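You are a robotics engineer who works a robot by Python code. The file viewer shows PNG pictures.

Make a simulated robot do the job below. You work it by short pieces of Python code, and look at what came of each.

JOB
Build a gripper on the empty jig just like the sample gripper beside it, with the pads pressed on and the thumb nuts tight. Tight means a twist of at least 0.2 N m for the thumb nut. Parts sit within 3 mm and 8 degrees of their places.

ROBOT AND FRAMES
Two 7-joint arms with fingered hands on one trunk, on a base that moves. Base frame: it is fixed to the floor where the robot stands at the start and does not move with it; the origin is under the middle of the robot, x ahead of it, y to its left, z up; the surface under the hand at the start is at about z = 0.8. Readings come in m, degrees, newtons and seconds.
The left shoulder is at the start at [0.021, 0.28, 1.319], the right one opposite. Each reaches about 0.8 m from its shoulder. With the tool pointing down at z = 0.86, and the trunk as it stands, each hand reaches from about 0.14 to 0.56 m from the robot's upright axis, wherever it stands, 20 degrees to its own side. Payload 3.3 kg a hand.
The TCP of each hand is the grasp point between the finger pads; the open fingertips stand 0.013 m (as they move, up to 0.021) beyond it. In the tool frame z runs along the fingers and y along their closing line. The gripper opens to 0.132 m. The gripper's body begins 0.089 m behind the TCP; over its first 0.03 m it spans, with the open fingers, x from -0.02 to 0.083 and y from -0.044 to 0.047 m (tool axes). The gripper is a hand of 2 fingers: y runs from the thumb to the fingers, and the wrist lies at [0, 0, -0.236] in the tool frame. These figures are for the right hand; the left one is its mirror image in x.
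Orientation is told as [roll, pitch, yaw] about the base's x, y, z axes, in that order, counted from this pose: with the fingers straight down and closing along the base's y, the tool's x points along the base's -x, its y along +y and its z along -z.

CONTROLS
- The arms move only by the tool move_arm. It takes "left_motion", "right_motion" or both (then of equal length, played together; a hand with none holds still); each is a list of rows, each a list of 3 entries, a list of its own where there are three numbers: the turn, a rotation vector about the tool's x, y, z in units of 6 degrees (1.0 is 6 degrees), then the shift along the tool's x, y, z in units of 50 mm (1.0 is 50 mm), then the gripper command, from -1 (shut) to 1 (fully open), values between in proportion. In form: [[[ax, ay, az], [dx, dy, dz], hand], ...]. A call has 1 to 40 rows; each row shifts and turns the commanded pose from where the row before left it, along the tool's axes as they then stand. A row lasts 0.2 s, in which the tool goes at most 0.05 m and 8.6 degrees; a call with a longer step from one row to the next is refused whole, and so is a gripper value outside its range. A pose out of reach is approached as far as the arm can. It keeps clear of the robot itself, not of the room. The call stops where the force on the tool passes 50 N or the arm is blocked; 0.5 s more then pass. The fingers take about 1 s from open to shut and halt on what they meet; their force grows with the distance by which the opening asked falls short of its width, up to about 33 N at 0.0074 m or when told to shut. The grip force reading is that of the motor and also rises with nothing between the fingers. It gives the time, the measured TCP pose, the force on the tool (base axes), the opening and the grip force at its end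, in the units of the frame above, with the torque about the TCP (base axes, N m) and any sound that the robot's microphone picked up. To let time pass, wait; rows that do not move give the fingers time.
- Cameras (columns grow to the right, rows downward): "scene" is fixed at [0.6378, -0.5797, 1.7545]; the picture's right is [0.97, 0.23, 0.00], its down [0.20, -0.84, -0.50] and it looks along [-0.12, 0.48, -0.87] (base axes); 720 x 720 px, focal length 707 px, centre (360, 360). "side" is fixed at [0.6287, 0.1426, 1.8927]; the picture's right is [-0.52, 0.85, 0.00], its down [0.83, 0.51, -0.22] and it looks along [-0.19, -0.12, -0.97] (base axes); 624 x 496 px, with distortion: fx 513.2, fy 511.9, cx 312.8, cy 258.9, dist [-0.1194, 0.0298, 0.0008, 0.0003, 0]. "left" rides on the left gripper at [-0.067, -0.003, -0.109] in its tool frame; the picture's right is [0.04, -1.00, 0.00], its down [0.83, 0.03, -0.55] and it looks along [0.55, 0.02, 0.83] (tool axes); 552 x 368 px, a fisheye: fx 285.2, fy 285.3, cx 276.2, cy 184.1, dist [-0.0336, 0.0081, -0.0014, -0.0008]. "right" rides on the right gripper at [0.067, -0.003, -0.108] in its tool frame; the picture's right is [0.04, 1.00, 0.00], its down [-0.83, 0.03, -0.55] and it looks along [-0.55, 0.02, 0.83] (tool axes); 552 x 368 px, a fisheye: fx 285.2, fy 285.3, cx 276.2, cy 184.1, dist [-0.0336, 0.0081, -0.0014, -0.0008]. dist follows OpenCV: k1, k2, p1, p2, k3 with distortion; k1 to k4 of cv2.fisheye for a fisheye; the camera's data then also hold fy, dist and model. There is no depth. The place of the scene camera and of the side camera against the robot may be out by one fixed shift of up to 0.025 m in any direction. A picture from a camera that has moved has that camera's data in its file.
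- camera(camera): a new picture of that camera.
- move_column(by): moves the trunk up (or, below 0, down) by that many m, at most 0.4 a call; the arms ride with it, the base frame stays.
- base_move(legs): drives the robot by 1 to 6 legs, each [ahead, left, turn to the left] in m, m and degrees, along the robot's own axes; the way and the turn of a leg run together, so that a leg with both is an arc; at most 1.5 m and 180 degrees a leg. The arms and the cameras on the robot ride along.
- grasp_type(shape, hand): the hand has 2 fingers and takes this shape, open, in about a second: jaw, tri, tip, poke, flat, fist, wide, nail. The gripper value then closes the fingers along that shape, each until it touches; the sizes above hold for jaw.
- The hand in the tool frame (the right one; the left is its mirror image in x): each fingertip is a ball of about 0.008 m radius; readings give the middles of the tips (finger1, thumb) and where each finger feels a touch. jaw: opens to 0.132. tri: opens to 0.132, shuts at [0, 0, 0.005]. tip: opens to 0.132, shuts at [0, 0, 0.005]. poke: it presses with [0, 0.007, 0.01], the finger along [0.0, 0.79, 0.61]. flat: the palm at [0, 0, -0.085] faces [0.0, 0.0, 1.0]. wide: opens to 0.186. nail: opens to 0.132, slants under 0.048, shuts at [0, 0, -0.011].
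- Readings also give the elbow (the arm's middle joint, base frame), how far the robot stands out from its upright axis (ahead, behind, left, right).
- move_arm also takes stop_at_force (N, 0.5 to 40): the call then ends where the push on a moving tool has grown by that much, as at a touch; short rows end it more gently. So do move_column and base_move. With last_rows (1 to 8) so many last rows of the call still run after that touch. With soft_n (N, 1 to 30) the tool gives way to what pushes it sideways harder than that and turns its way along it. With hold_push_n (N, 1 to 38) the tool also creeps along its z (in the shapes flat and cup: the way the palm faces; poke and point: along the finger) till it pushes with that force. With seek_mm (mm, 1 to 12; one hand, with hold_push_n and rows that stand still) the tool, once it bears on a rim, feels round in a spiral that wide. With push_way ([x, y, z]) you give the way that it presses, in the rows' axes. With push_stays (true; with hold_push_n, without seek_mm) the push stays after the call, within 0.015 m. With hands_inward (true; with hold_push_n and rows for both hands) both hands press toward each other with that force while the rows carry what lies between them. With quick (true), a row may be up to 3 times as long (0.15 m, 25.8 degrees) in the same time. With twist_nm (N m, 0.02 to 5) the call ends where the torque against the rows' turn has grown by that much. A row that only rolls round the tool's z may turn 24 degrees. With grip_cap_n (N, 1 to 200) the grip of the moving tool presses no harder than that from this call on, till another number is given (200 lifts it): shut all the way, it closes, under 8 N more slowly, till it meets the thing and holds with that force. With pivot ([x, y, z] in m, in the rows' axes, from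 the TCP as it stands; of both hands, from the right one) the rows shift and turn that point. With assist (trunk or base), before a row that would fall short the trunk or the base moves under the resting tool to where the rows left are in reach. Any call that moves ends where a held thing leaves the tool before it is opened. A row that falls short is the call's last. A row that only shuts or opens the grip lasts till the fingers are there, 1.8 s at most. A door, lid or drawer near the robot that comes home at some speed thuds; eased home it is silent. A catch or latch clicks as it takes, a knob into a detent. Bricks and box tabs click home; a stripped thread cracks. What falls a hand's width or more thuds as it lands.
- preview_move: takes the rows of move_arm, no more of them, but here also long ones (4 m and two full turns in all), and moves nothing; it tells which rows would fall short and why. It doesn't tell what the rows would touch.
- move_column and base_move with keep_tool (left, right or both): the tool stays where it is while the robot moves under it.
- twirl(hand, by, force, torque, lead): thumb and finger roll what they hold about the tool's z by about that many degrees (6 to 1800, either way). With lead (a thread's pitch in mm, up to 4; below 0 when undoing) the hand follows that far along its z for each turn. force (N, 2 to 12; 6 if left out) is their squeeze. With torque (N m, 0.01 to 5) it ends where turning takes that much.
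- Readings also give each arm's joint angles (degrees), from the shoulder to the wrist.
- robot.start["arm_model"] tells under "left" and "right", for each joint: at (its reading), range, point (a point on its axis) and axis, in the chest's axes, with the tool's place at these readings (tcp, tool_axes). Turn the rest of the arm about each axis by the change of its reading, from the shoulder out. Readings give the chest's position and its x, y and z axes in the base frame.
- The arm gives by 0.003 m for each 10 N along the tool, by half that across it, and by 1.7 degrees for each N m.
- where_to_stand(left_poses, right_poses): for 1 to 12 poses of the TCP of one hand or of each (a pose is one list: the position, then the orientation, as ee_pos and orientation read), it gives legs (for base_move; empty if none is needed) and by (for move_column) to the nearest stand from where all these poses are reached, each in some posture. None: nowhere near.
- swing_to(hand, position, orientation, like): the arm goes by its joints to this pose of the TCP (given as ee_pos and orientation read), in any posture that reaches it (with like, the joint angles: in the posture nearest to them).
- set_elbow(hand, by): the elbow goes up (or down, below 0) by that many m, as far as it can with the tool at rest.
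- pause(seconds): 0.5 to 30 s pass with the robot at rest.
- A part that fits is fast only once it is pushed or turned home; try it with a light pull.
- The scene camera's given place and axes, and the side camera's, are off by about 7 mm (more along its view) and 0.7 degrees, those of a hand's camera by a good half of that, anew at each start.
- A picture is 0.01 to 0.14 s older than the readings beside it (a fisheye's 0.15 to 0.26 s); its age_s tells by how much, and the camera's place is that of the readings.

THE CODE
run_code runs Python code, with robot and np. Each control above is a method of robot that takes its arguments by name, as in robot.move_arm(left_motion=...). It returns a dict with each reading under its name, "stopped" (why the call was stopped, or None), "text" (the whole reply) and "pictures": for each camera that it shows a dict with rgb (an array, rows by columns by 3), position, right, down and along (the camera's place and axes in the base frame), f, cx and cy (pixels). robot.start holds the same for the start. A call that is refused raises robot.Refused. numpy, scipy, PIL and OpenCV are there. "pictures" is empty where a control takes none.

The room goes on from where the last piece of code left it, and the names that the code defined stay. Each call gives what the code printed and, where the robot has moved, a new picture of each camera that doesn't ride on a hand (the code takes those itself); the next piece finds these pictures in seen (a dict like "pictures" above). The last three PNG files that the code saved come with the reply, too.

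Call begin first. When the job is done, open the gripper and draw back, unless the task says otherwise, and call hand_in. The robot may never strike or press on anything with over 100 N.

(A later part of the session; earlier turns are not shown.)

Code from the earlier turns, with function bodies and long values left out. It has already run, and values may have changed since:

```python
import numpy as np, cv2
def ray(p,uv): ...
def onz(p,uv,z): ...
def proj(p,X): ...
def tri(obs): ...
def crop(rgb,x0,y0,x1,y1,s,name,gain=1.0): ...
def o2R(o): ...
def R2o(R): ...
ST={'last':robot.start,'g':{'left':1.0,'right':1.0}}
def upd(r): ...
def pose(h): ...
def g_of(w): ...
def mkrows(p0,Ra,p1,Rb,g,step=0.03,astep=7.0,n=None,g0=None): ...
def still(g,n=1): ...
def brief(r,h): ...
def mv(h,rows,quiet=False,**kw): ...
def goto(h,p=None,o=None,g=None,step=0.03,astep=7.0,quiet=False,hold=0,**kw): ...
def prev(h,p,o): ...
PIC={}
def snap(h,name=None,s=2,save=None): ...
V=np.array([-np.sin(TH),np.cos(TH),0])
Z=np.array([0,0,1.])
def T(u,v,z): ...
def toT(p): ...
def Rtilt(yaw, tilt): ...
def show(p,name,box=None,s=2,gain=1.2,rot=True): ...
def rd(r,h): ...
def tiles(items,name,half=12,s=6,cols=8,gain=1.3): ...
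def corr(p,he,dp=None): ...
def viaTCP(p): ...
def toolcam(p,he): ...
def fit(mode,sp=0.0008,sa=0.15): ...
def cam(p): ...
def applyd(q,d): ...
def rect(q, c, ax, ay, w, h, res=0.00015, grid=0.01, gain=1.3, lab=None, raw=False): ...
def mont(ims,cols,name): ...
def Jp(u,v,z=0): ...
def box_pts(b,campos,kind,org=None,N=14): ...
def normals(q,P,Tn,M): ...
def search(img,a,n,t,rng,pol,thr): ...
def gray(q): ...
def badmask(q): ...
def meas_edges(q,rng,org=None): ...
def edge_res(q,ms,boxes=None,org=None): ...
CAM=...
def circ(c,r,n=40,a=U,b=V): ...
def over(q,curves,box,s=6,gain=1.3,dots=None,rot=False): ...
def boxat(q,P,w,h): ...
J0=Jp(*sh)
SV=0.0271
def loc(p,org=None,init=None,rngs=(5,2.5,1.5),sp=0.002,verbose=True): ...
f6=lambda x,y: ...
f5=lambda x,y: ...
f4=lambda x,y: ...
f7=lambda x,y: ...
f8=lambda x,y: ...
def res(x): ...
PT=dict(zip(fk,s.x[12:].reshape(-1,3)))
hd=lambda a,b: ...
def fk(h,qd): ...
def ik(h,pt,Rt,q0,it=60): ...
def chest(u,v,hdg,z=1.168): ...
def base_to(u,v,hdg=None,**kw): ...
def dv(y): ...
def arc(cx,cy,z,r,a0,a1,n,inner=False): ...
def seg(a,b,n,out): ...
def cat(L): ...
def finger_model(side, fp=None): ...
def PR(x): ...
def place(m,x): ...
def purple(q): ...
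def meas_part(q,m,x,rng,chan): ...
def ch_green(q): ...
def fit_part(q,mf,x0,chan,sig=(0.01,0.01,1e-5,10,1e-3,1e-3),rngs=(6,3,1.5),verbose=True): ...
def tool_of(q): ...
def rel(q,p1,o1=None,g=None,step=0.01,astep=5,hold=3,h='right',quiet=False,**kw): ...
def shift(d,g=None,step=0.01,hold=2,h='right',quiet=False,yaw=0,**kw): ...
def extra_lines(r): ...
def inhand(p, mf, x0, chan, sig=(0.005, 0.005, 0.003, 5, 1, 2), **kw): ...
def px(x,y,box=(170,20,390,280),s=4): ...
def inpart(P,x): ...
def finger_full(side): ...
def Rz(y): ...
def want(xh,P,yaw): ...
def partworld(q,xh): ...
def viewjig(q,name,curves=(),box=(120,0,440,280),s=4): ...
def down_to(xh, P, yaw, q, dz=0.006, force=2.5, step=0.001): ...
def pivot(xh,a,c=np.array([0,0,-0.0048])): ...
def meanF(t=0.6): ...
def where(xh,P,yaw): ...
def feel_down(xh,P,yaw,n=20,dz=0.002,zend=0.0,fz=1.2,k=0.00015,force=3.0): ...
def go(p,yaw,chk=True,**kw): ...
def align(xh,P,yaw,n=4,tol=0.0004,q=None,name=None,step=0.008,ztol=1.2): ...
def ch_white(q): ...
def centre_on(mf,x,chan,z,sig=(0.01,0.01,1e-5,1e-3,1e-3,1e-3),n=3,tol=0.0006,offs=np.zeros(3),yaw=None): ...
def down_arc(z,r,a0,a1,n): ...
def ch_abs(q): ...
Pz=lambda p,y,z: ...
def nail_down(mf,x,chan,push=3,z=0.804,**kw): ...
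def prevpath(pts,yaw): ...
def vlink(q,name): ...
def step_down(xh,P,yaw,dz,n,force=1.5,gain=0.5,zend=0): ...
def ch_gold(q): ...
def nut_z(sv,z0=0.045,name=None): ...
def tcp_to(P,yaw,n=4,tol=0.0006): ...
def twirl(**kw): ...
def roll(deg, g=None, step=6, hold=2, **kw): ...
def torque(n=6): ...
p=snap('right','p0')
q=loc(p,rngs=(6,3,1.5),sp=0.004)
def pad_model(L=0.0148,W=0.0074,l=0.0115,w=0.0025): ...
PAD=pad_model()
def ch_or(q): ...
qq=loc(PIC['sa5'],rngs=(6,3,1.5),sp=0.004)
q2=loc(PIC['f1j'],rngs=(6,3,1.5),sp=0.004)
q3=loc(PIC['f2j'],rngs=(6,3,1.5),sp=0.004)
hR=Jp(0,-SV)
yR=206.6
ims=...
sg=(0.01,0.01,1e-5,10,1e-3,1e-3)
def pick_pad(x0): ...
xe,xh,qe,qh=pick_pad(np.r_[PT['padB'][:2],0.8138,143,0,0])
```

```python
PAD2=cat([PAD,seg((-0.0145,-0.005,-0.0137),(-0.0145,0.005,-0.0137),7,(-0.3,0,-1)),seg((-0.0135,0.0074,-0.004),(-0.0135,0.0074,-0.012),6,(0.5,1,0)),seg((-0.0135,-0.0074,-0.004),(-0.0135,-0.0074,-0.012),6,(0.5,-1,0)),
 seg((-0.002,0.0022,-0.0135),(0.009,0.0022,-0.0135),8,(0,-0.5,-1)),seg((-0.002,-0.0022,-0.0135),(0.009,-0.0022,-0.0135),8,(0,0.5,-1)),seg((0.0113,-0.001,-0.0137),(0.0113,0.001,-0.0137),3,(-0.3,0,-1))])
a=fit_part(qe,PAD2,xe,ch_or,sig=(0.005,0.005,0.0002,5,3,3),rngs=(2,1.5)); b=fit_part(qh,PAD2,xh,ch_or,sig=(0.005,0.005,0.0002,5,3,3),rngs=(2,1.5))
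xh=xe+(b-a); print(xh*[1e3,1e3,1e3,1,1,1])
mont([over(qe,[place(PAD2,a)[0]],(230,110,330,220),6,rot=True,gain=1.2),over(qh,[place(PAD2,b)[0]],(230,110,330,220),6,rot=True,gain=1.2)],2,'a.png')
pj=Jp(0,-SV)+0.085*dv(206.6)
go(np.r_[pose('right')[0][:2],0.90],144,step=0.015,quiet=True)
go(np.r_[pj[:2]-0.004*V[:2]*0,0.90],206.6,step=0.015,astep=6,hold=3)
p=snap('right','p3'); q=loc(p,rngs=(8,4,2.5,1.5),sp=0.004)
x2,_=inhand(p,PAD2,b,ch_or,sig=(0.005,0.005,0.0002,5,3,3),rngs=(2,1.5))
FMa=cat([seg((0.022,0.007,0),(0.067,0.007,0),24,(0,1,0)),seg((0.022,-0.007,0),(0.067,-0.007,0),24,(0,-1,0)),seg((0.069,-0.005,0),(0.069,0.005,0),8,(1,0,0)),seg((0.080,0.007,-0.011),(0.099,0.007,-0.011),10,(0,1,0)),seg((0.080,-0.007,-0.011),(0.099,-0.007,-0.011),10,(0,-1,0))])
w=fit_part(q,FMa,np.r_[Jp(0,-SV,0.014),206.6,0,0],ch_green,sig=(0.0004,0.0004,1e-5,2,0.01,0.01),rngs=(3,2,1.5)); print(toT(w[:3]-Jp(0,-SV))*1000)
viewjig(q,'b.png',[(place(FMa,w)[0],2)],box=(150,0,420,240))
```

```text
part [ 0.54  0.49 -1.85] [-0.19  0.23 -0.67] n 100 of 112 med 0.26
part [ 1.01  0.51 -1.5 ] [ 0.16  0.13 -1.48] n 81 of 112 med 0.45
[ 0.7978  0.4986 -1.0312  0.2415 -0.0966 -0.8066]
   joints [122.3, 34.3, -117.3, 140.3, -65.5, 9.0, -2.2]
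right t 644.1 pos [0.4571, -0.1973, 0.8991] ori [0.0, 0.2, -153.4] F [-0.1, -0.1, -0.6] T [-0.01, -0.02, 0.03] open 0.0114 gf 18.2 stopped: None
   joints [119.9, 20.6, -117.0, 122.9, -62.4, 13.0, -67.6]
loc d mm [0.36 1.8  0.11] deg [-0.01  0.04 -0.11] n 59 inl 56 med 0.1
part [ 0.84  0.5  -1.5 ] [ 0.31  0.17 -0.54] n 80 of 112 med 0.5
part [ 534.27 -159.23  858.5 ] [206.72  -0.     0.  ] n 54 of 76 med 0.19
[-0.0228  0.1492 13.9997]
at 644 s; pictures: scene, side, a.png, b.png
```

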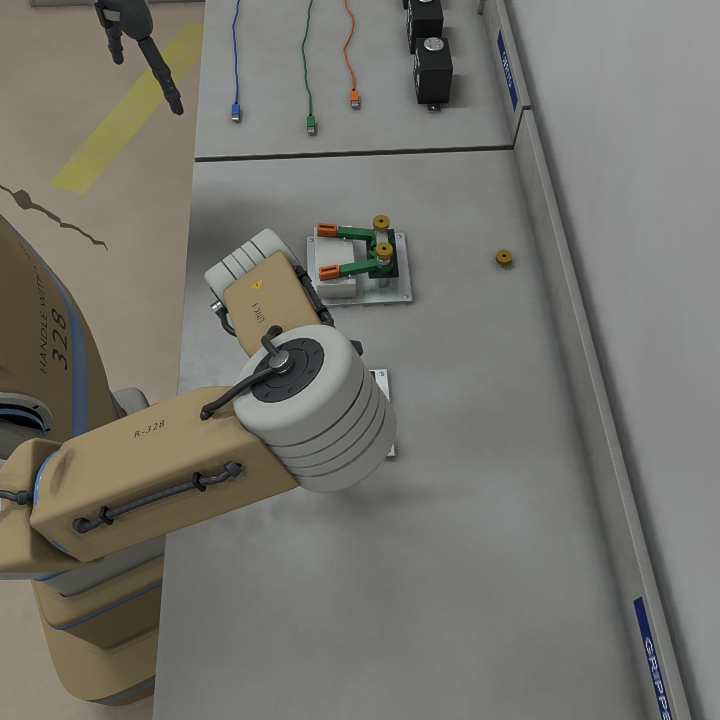

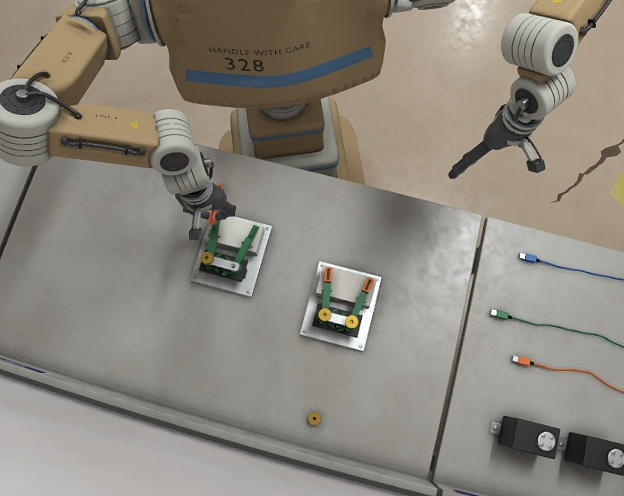

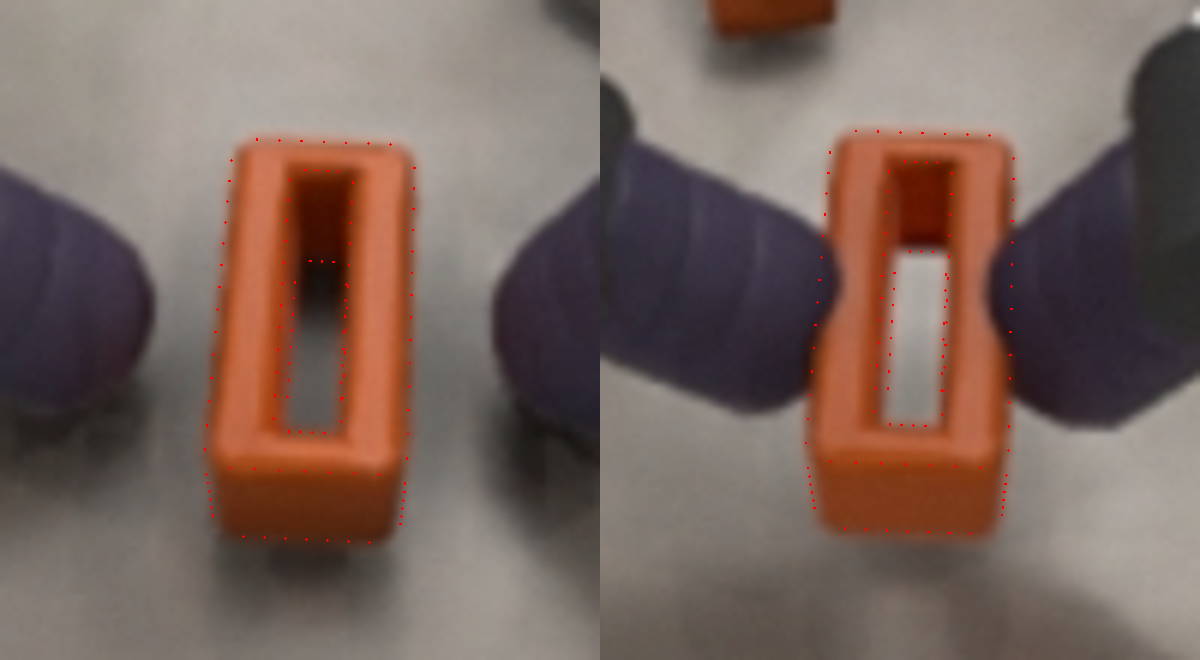

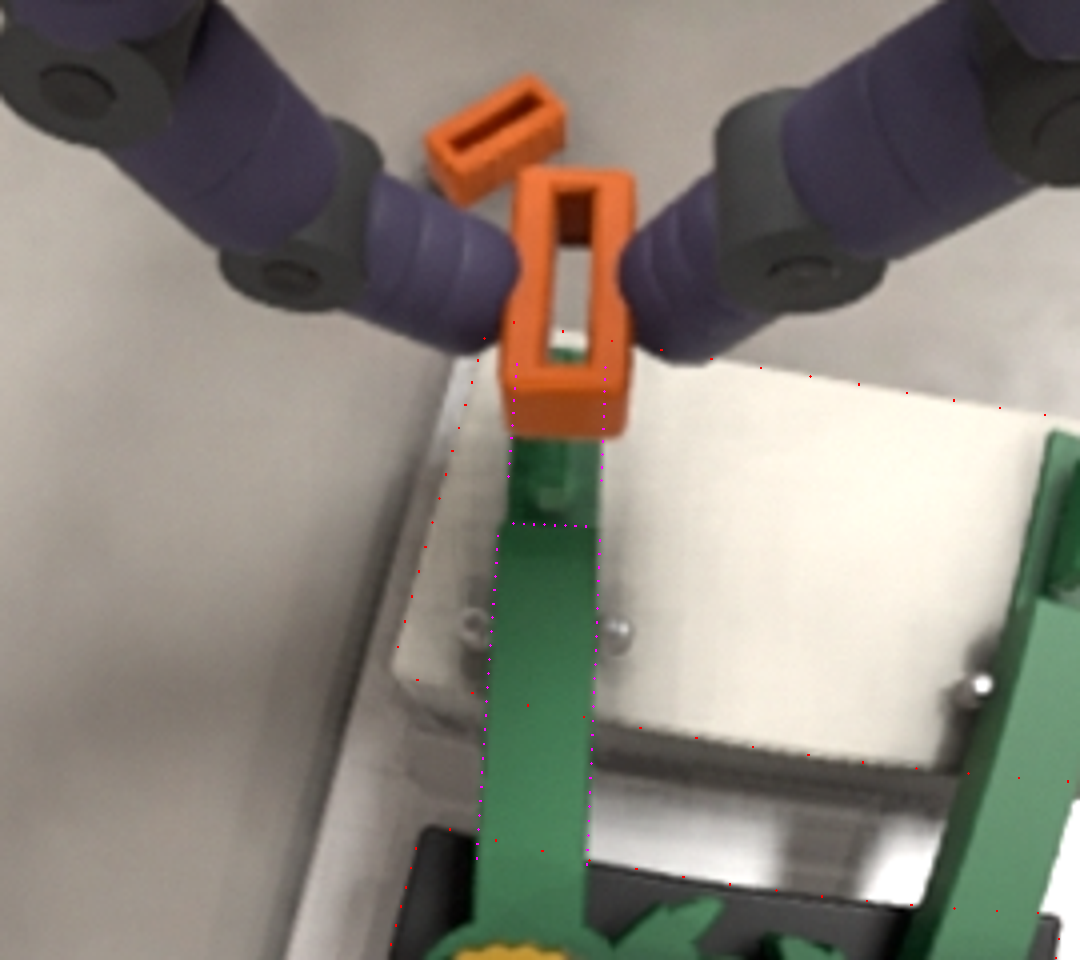

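```python
xh=np.array([0.0007,0.0005,-0.0012,0.25,-0.5,-0.4])
yR=w[3]; PR_=w[:3]+0.0855*dv(yR); PR_[2]=J0[2]+0.017
q=align(xh,PR_+Z*0.0135,yR,q=q,n=7,tol=0.0004)
RIB=cat([seg((0.0745,0.002,0),(0.0965,0.002,0),12,(0,1,0)),seg((0.0745,-0.002,0),(0.0965,-0.002,0),12,(0,1,0)),seg((0.0965,-0.002,0),(0.0965,0.002,0),3,(1,0,0))])
def vpad(q,w,name):
    w2=fit_part(q,FMa,w,ch_green,sig=(0.0004,0.0004,1e-5,2,0.01,0.01),rngs=(2,1.5),verbose=False); print('finger moved',((w2[:3]+0.0855*dv(w2[3])-w[:3]-0.0855*dv(w[3]))*1000).round(2))
    mont([over(q,[(place(FMa,w)[0],2),(place(RIB,w)[0],1)],(235,70,325,220),7,rot=True,gain=1.3),over(q,[],(235,70,325,220),7,rot=True,gain=1.3)],2,name)
vpad(q,w,'a.png')
```

```text
err u,v,z mm [-1.19  2.16 22.81] yaw,roll,pitch 0.07 [-0.53 -0.26]
   err u,v,z mm [ 1.59 -0.78  0.35] yaw,roll,pitch -0.12 [ 0.   -0.01]
   err u,v,z mm [ 0.92 -0.33  0.25] yaw,roll,pitch -0.12 [0.05 0.  ]
   err u,v,z mm [ 0.56 -0.11  0.15] yaw,roll,pitch -0.1 [0.06 0.03]
   err u,v,z mm [0.19 0.13 0.03] yaw,roll,pitch -0.12 [ 0.07 -0.  ]
finger moved [-0.05  0.1  -0.  ]
at 649 s; pictures: scene, side, a.png
```

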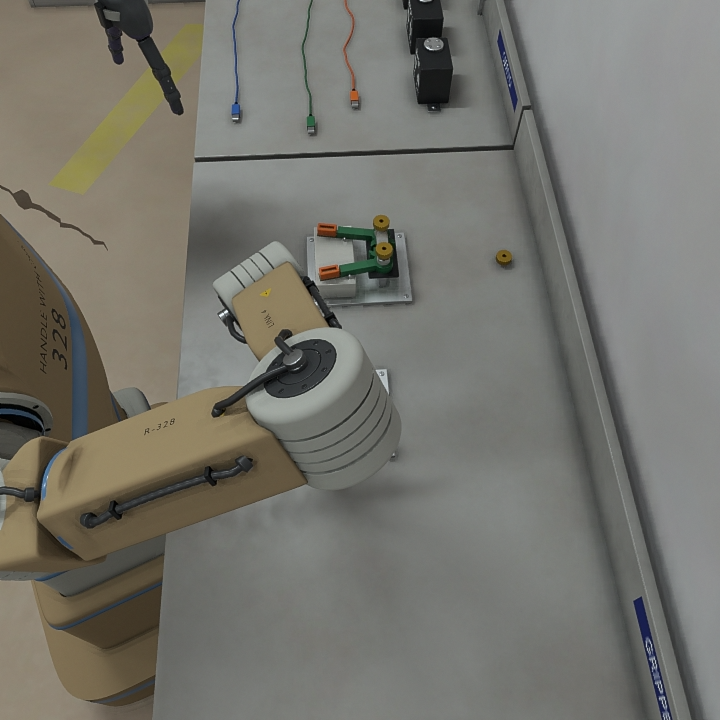

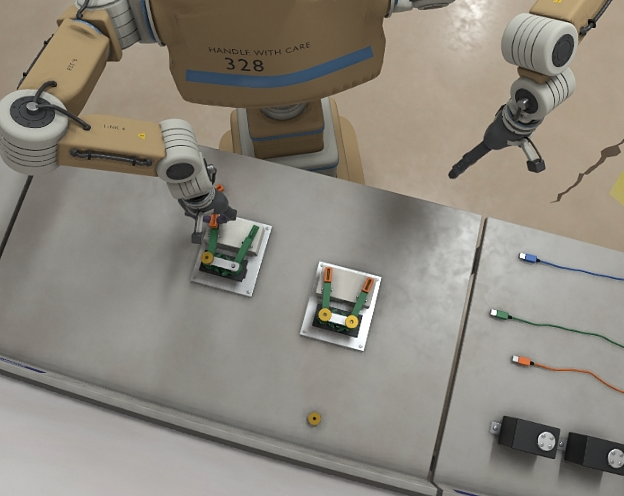

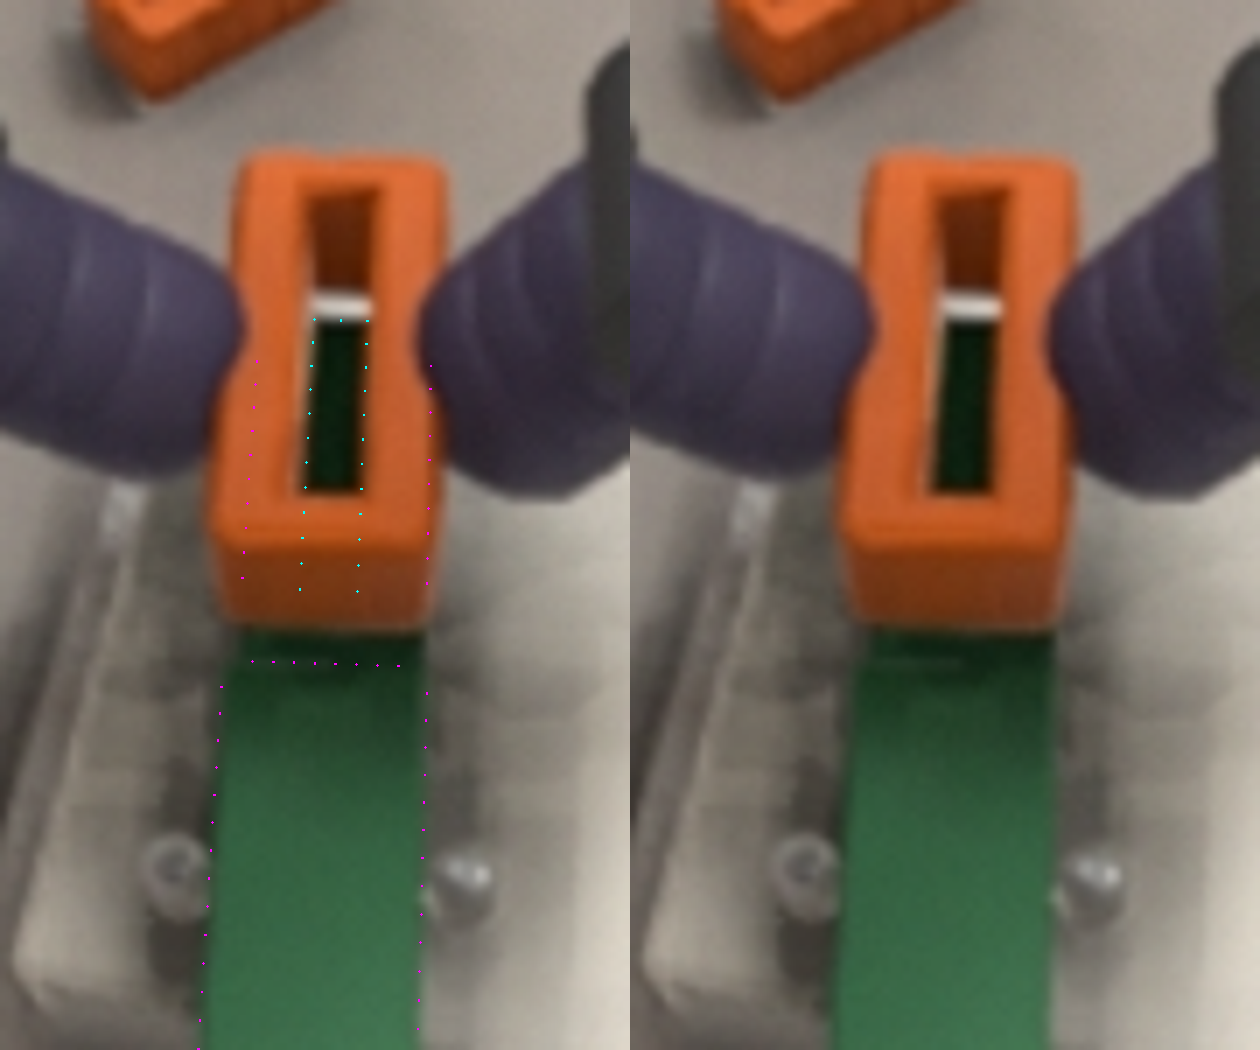

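```python
q,e,F=step_down(xh,PR_,yR,0.0012,6,force=3.0)
x2,_=inhand(q,PAD2,b,ch_or,sig=(0.005,0.005,0.0002,5,3,3),rngs=(2,1.5))
vpad(q,w,'a.png')
```

```text
[-0.13  0.34 12.42] -0.09 F [-0.1 -0.4 -0.7] open 0.0114
   [ 0.07 -0.37 11.12] -0.1 F [ 0.1 -0.1 -0.4] open 0.0114
   [-0.3  -1.14 10.11] -0.1 F [-0.3  0.2 -0.1] open 0.0114
   [-0.47  0.01  7.98] -0.12 F [-0.1 -0.  -0.2] open 0.0114
   [0.23 0.09 6.99] -0.05 F [-0.4  0.2  0.1] open 0.0114
   [-0.52 -0.41  5.84] -0.12 F [-0.1 -0.4 -0.1] open 0.0114
part [ 0.71  0.56 -1.38] [ 0.38 -0.11 -0.59] n 79 of 112 med 0.27
finger moved [-0.16 -0.05 -0.  ]
at 658 s; pictures: scene, side, a.png
```

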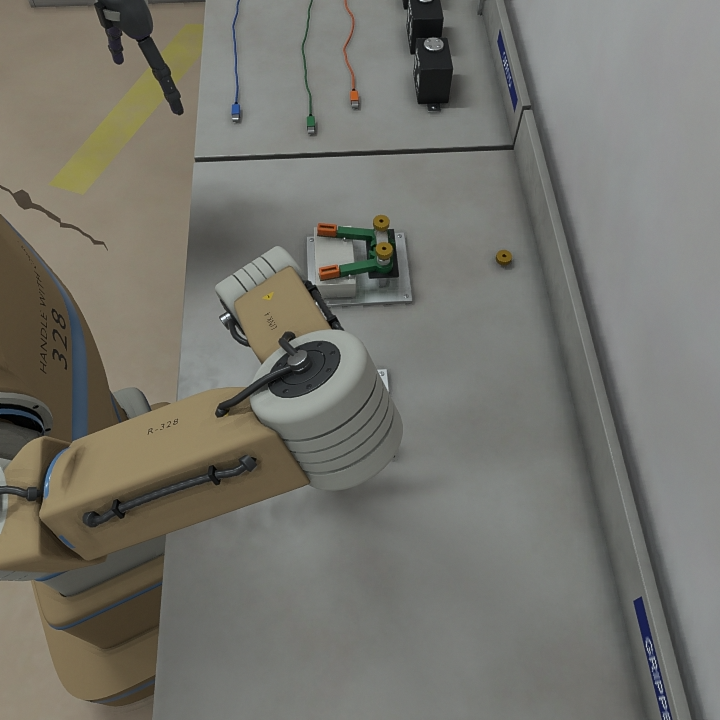

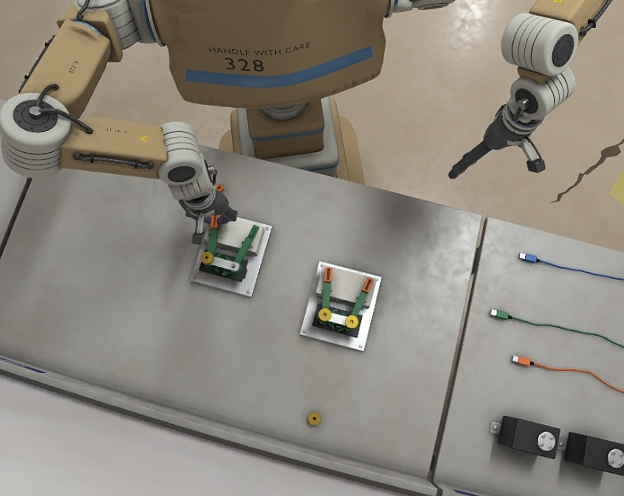

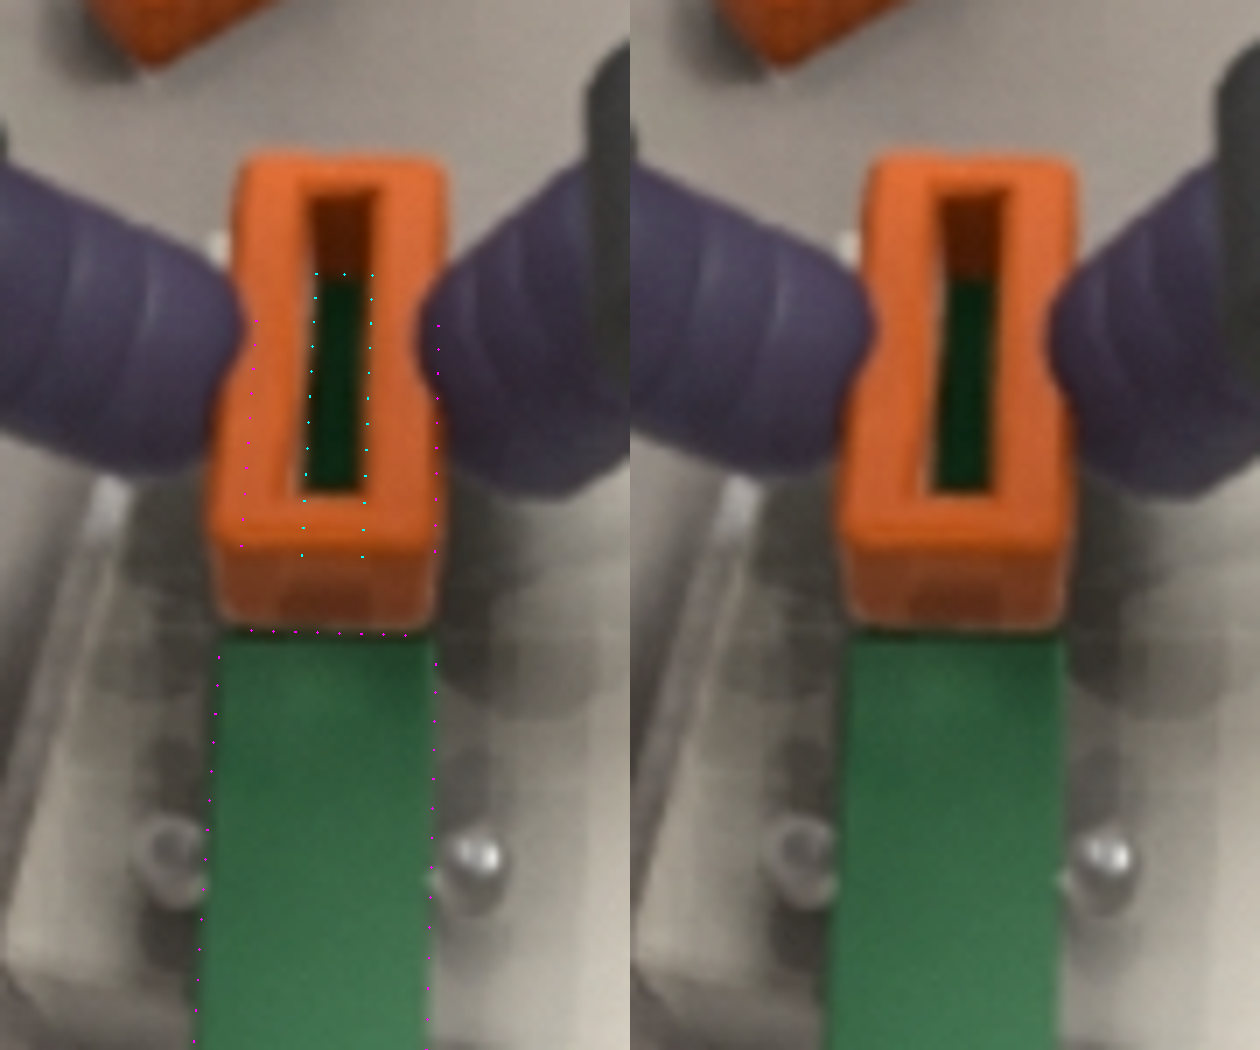

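```python
def sounds(r): return [l for l in r['text'].split('\n') if 'sound' in l.lower() or 'click' in l or 'crack' in l]
def press(xh,P,yaw,fmax,n=16,dz=0.0008):
    F=np.zeros(3)
    for i in range(n):
        lat=np.clip(F[:2]*0.00008,-0.0003,0.0003) if np.hypot(*F[:2])>1.5 else np.zeros(2)
        r=shift(np.r_[lat,-dz],hold=2,quiet=True); s_=sounds(r); F,r=meanF(0.5); q,e,dy=where(xh,P,yaw)
        x2,_=inhand(q,PAD2,b,ch_or,sig=(1e-4,0.005,0.005,5,3,3),rngs=(4,2,1.5),verbose=False)
        print('  ',e.round(2),'pad z in hand',round((x2[2]-b[2])*1000,2),'F',toT(F).round(1),r['right_opening'],s_+sounds(r))
        if F[2]>fmax: break
    return q
mv('right',still(-1,3),grip_cap_n=30,quiet=True)
q=press(xh,PR_,yR,15)
vpad(q,w,'a.png')
```

```text
[-0.5  -0.4   5.84] pad z in hand 0.04 F [-0.2 -0.2 -0.2] 0.0111 []
   [ 0.12 -0.33  4.8 ] pad z in hand 0.05 F [-0.2  0.1 -0.2] 0.0111 []
   [-0.29 -1.1   3.76] pad z in hand 0.06 F [-0.1  0.1 -0.1] 0.0111 []
   [ 0.3  -0.96  3.66] pad z in hand -0.16 F [-0.1  0.2 -0.4] 0.0111 []
   [-0.06 -0.74  2.43] pad z in hand -0.25 F [0.  0.1 0. ] 0.0111 []
   [0.31 0.45 1.42] pad z in hand -1.57 F [-1.1  0.1 -0.2] 0.0111 []
   [-0.01 -0.49  0.36] pad z in hand -1.53 F [-0.2  0.1  0.1] 0.0111 []
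   [-0.38  0.73  0.29] pad z in hand -1.56 F [-0.  -0.6  0. ] 0.0111 []
   [-0.68  0.18 -0.06] pad z in hand -0.59 F [0.6 0.3 2.7] 0.0112 []
   [-0.77  0.25 -0.15] pad z in hand -0.2 F [ 0.7 -0.4  3.4] 0.0112 []
   [-0.84  0.39 -0.37] pad z in hand 0.18 F [ 0.7 -0.5  5.8] 0.0113 []
   [-0.91  0.64 -0.62] pad z in hand -0.23 F [ 0.4 -1.5  8.2] 0.0117 []
   [-0.7   0.52 -0.54] pad z in hand 0.35 F [-1.2  0.4  8.5] 0.0117 []
   [-0.62  0.48 -0.5 ] pad z in hand -0.23 F [-1.5  0.8  8.9] 0.0117 []
   [-0.66  0.69 -0.92] pad z in hand 0.34 F [-0.2 -0.9 11.4] 0.0118 []
   [-0.42  0.59 -0.89] pad z in hand 0.97 F [-1.6  0.3 11.4] 0.0118 []
finger moved [ 0.15  0.4  -0.  ]
at 678 s; pictures: scene, side, a.png
```

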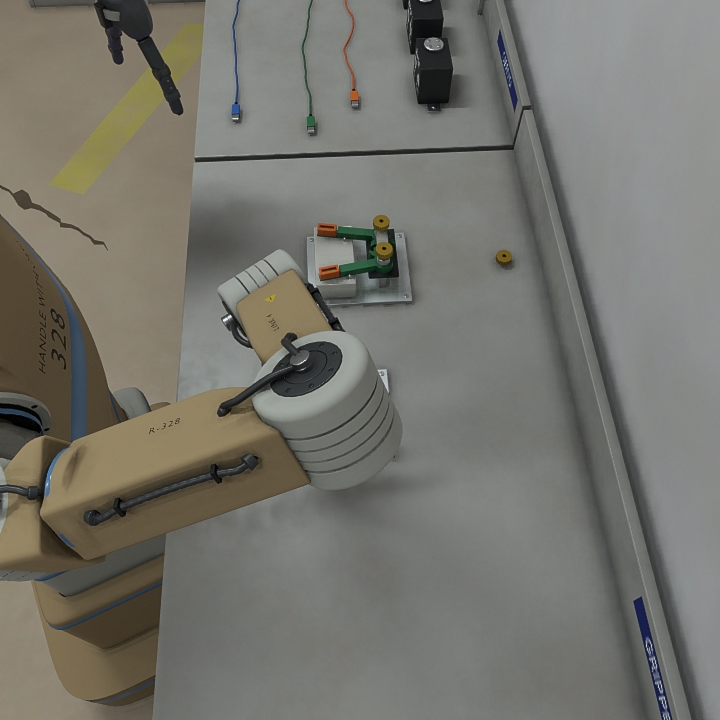

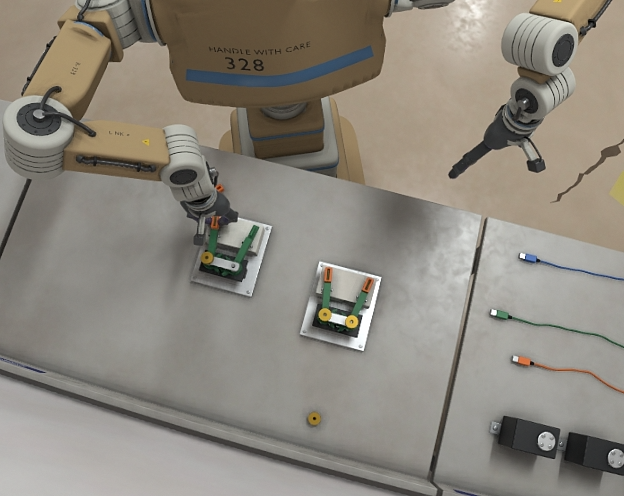

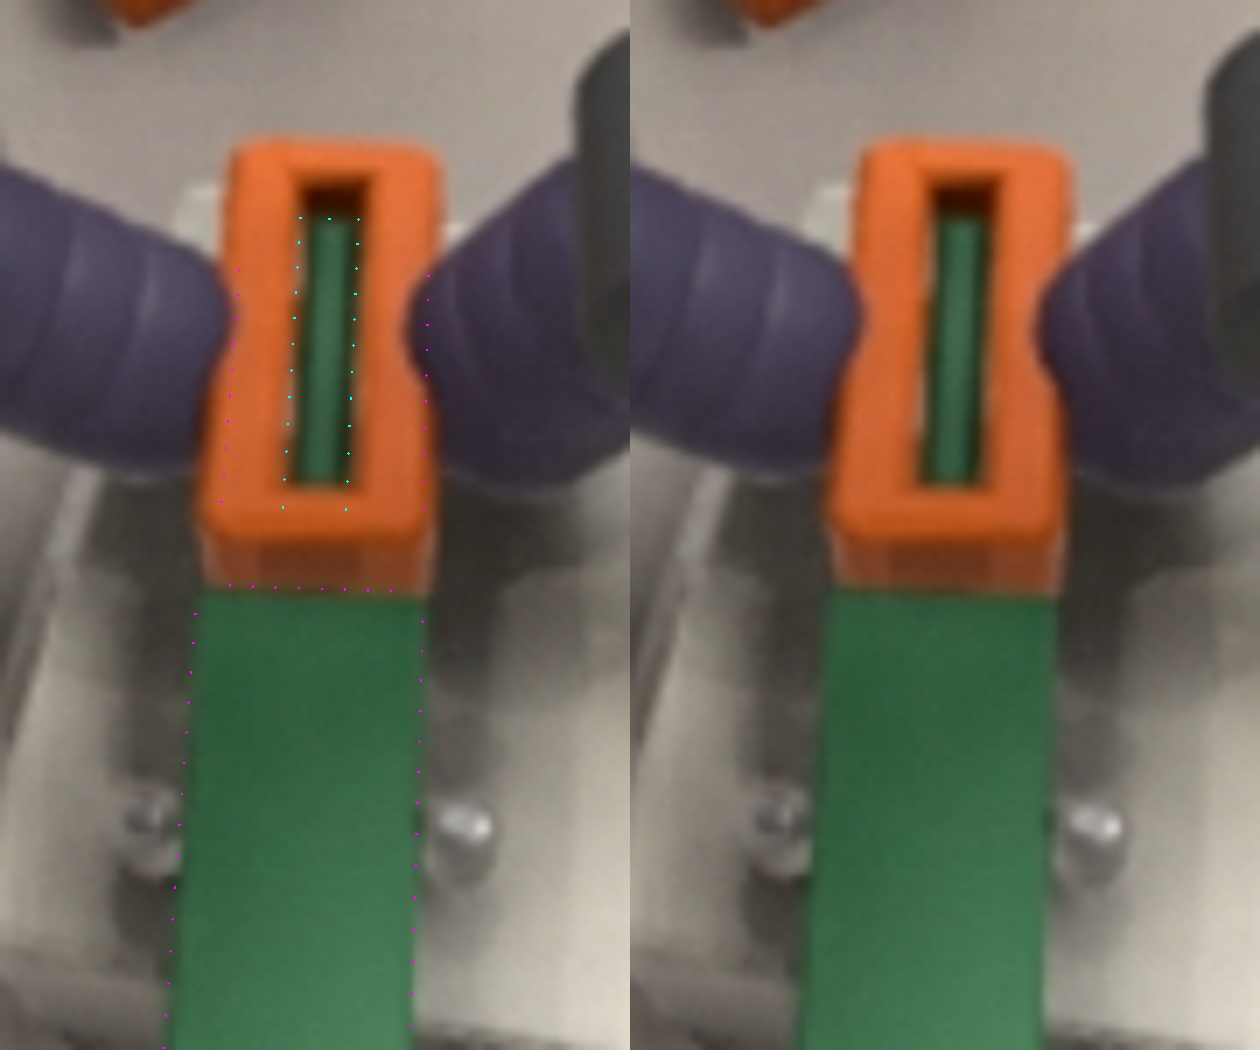

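```python
q=press(xh,PR_,yR,23,n=8)
vpad(q,w,'a.png')
```

```text
[-0.22  0.56 -1.04] pad z in hand 1.22 F [-1.7  0.3 13.6] 0.0118 []
   [-0.31  0.62 -1.39] pad z in hand 1.2 F [-0.1 -0.3 16.1] 0.0118 []
   [-0.32  1.04 -1.84] pad z in hand 1.62 F [-0.  -2.4 19.7] 0.0121 []
   [-0.1   1.08 -1.77] pad z in hand 1.81 F [-2.3 -0.8 20. ] 0.0121 []
   [-0.01  1.08 -2.  ] pad z in hand 2.03 F [-3.2 -0.9 21.8] 0.0122 []
   [-0.17  1.26 -2.32] pad z in hand 2.13 F [-0.9 -0.7 24.4] 0.0123 []
finger moved [ 0.43  0.84 -0.  ]
at 685 s; pictures: scene, side, a.png
```

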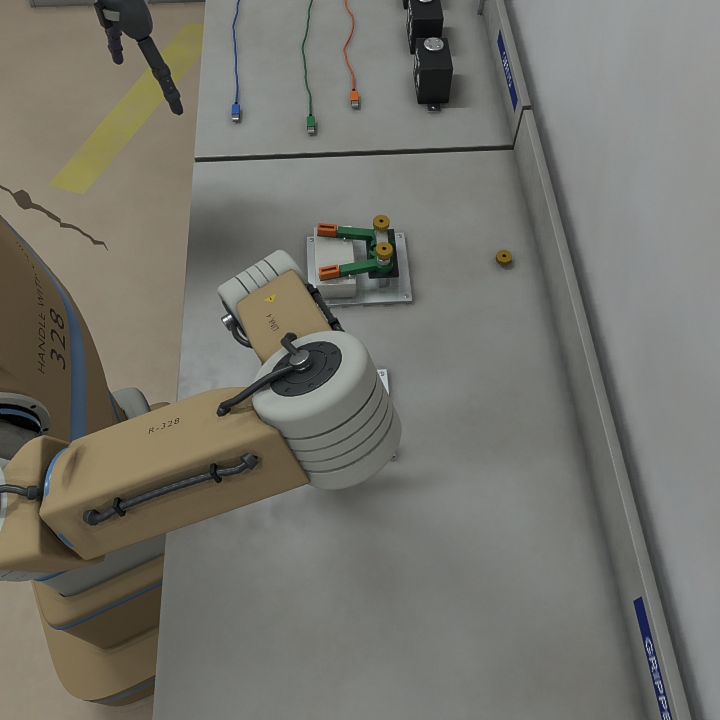

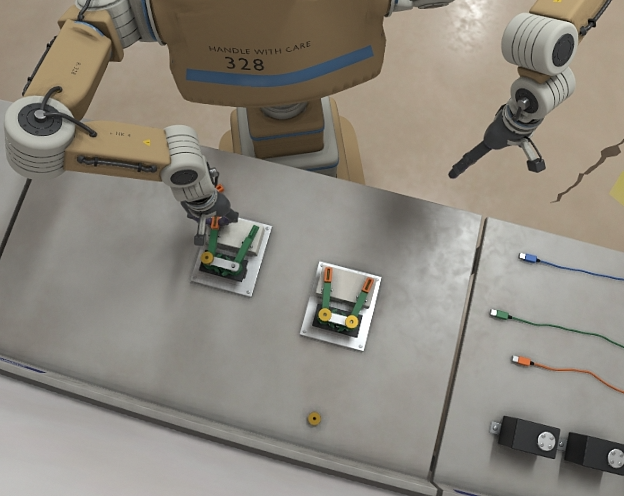

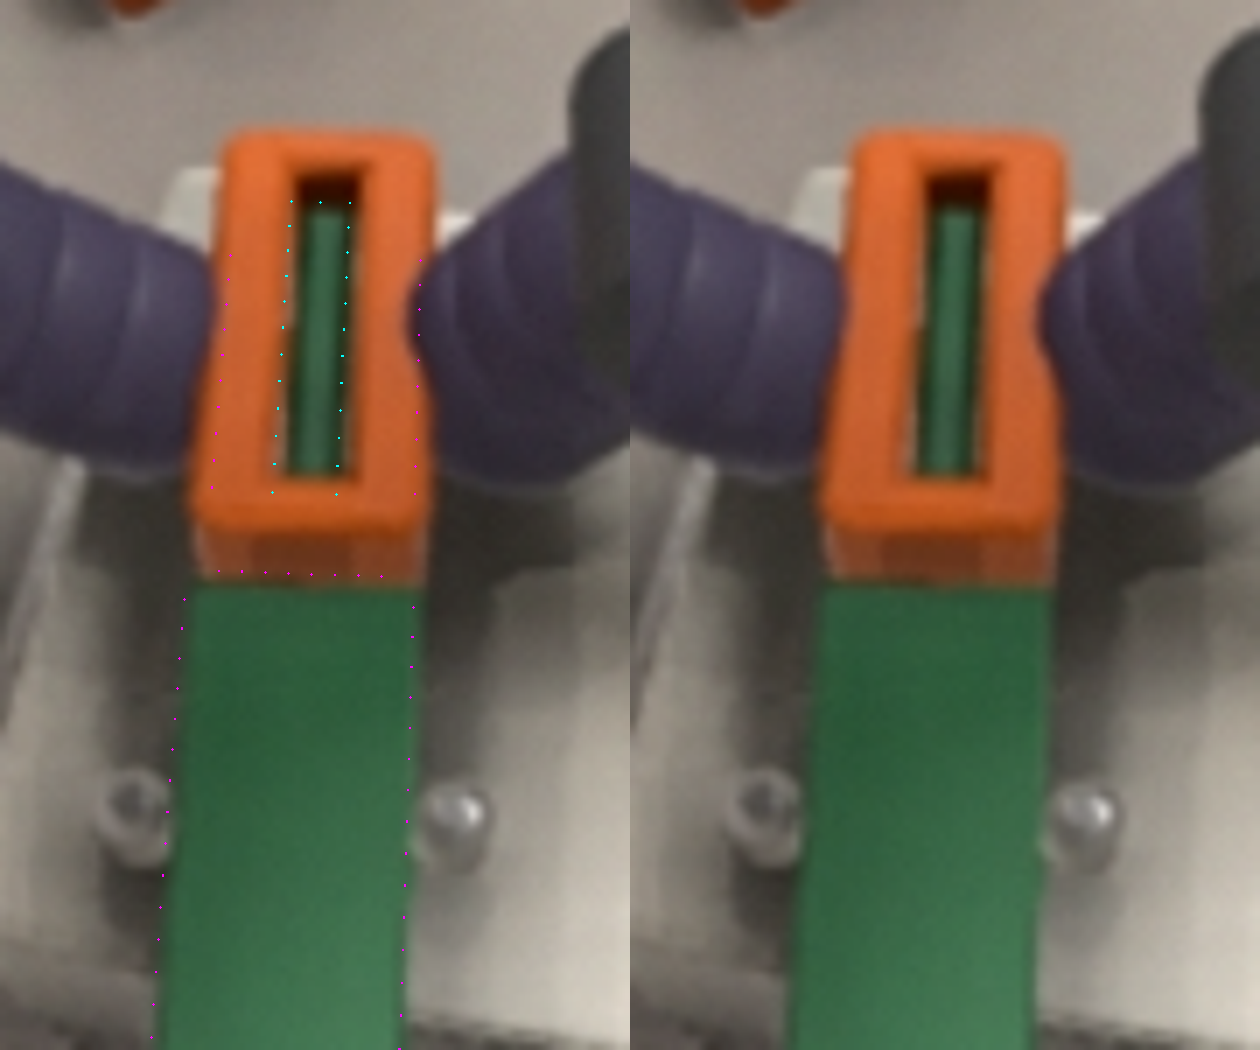

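```python
def pull(xh,P,yaw,fmin=-4,n=16):
    F,r=meanF(0.5)
    for i in range(n):
        lat=np.clip(F[:2]*0.00008,-0.0003,0.0003) if np.hypot(*F[:2])>1.5 else np.zeros(2)
        dz=0.002 if F[2]>10 else 0.0007
        r=shift(np.r_[lat,dz],hold=2,quiet=True); s_=sounds(r); F,r=meanF(0.5); q,e,dy=where(xh,P,yaw)
        x2,_=inhand(q,PAD2,b,ch_or,sig=(1e-4,0.005,0.005,5,3,3),rngs=(4,2,1.5),verbose=False)
        dzp=(x2[2]-b[2])*1000
        print('  ',e.round(2),'pad z in hand',round(dzp,2),'pad z',round(e[2]+dzp,2),'F',toT(F).round(1),r['right_opening'],s_+sounds(r))
        if F[2]<fmin or e[2]+dzp>1.5: break
    return q
q=pull(xh,PR_,yR)
vpad(q,w,'a.png')
```

```text
[-0.32  1.29 -1.99] pad z in hand 1.8 pad z -0.19 F [-0.1 -1.1 19.8] 0.0123 []
   [-0.31  1.29 -1.66] pad z in hand 1.44 pad z -0.23 F [ 0.2 -0.3 14.8] 0.0122 []
   [-0.15  0.9  -1.49] pad z in hand 1.39 pad z -0.1 F [-1.3  2.2 11.6] 0.0121 []
   [-0.27  0.67 -0.73] pad z in hand -0.06 pad z -0.78 F [0.6 0.6 4.2] 0.012 []
   [-0.3   0.57 -0.77] pad z in hand -0.41 pad z -1.18 F [0.6 0.9 4.1] 0.012 []
   [-0.41  0.79 -0.63] pad z in hand -0.25 pad z -0.88 F [ 0.3 -0.5  2.9] 0.0119 []
   [-0.94  0.39 -0.39] pad z in hand -0.41 pad z -0.8 F [ 1.2 -0.1  0.6] 0.0119 []
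   [-0.94  0.4  -0.38] pad z in hand -0.28 pad z -0.66 F [1.2 0.1 0.5] 0.0119 []
   [-0.71 -0.1   1.24] pad z in hand -0.9 pad z 0.34 F [ 1.4  0.4 -0.4] 0.0118 []
   [-0.73 -0.13  1.16] pad z in hand -0.86 pad z 0.3 F [ 1.5  0.5 -0.7] 0.0118 []
   [-0.69  0.31  2.1 ] pad z in hand -0.88 pad z 1.22 F [ 1.8  0.1 -1.2] 0.0118 []
   [-0.64  0.56  2.76] pad z in hand -0.94 pad z 1.82 F [ 2.1 -0.1 -2. ] 0.0117 []
finger moved [-0.68 -0.2   0.  ]
at 700 s; pictures: scene, side, a.png
```

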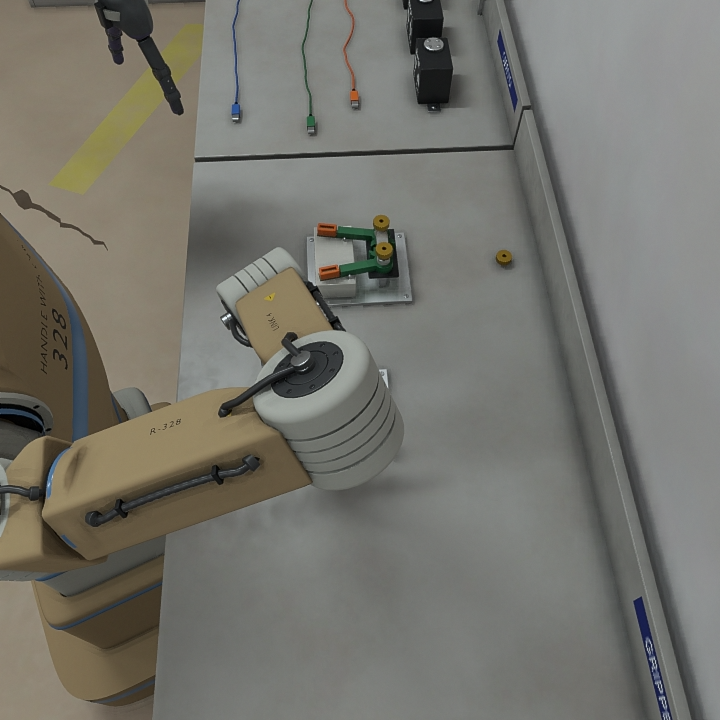

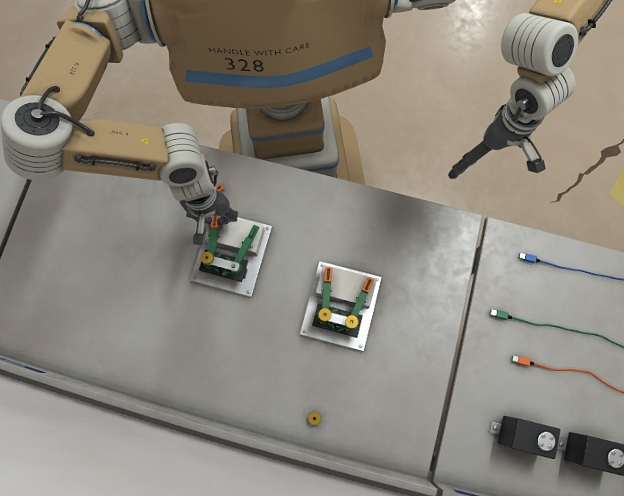

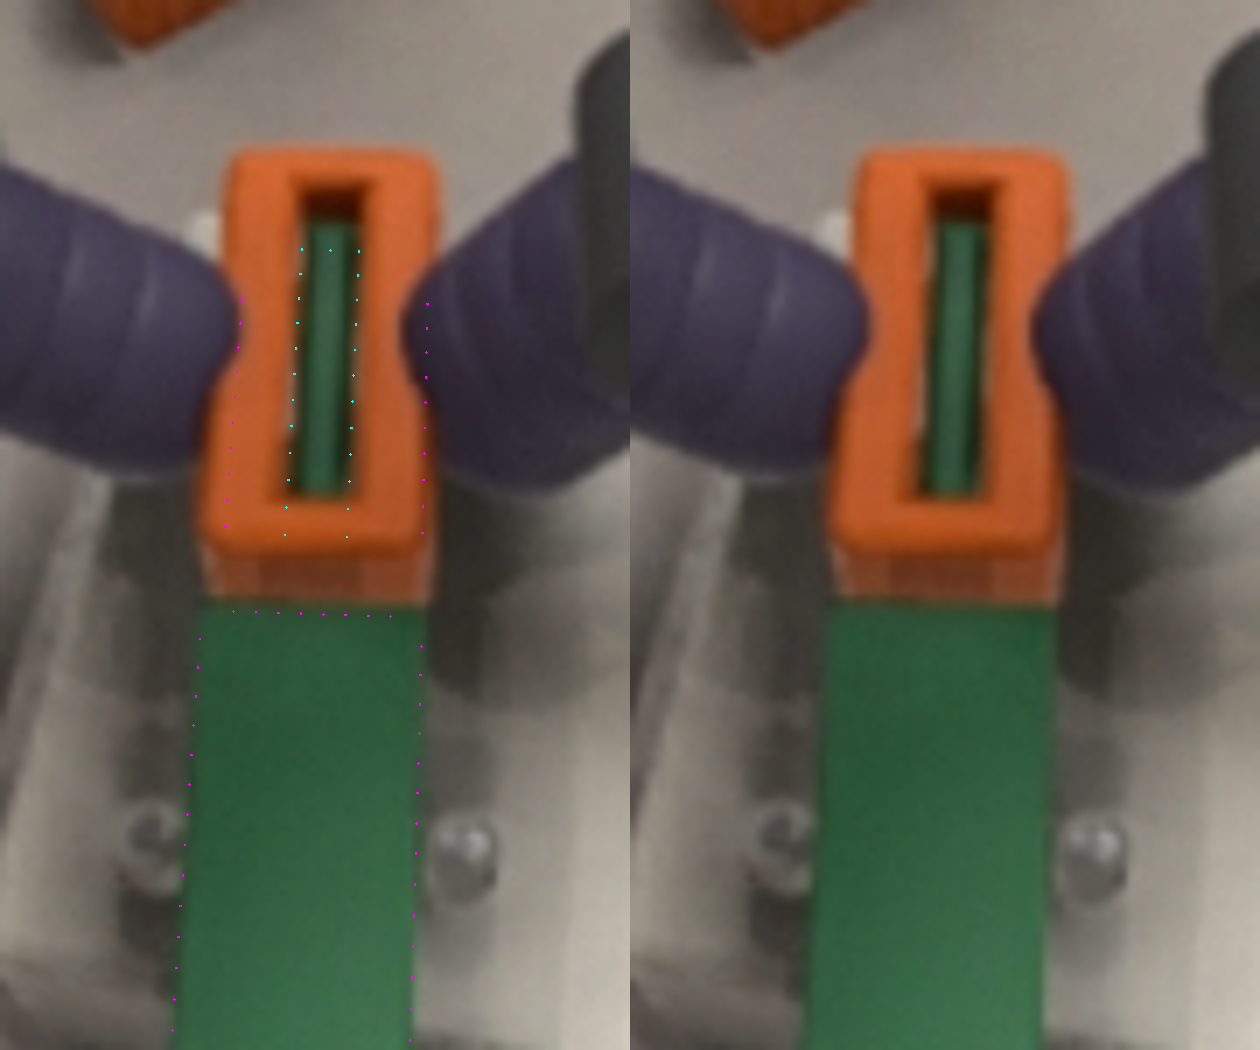

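```python
r=shift([0,0,-0.003],step=0.001,hold=2,quiet=True)
q=press(xh,PR_,yR,6,n=6)
r=shift([0,0,0.001],hold=2,quiet=True); F,r=meanF(0.5); print(F)
r=mv('right',still(g_of(0.026),6)); print(ST['g'])
q=loc(snap('right'),init=ST.get('d'),rngs=(5,2.5,1.5),sp=0.004,verbose=False)
vpad(q,w,'a.png')
```

```text
[-0.98  0.06  0.13] pad z in hand -0.38 F [ 1.8  0.5 -0.4] 0.0118 []
   [-0.98  0.25 -0.39] pad z in hand -0.95 F [ 1.9 -0.   2. ] 0.0118 []
   [-0.99  0.46 -0.75] pad z in hand -0.68 F [ 1.7 -1.   5.9] 0.0118 []
   [-1.01  0.62 -0.79] pad z in hand 0.28 F [ 1.9 -0.9  6.5] 0.0118 []
[1.63 1.34 5.97]
right t 709.9 pos [0.4556, -0.1978, 0.8614] ori [0.7, 0.5, -153.5] F [0.4, 0.7, -0.1] T [0.0, -0.02, 0.0] open 0.0253 gf 0.1 stopped: None
{'left': 1.0, 'right': -0.6060606060606061}
finger moved [-0.2   0.44 -0.  ]
at 710 s; pictures: scene, side, a.png
```

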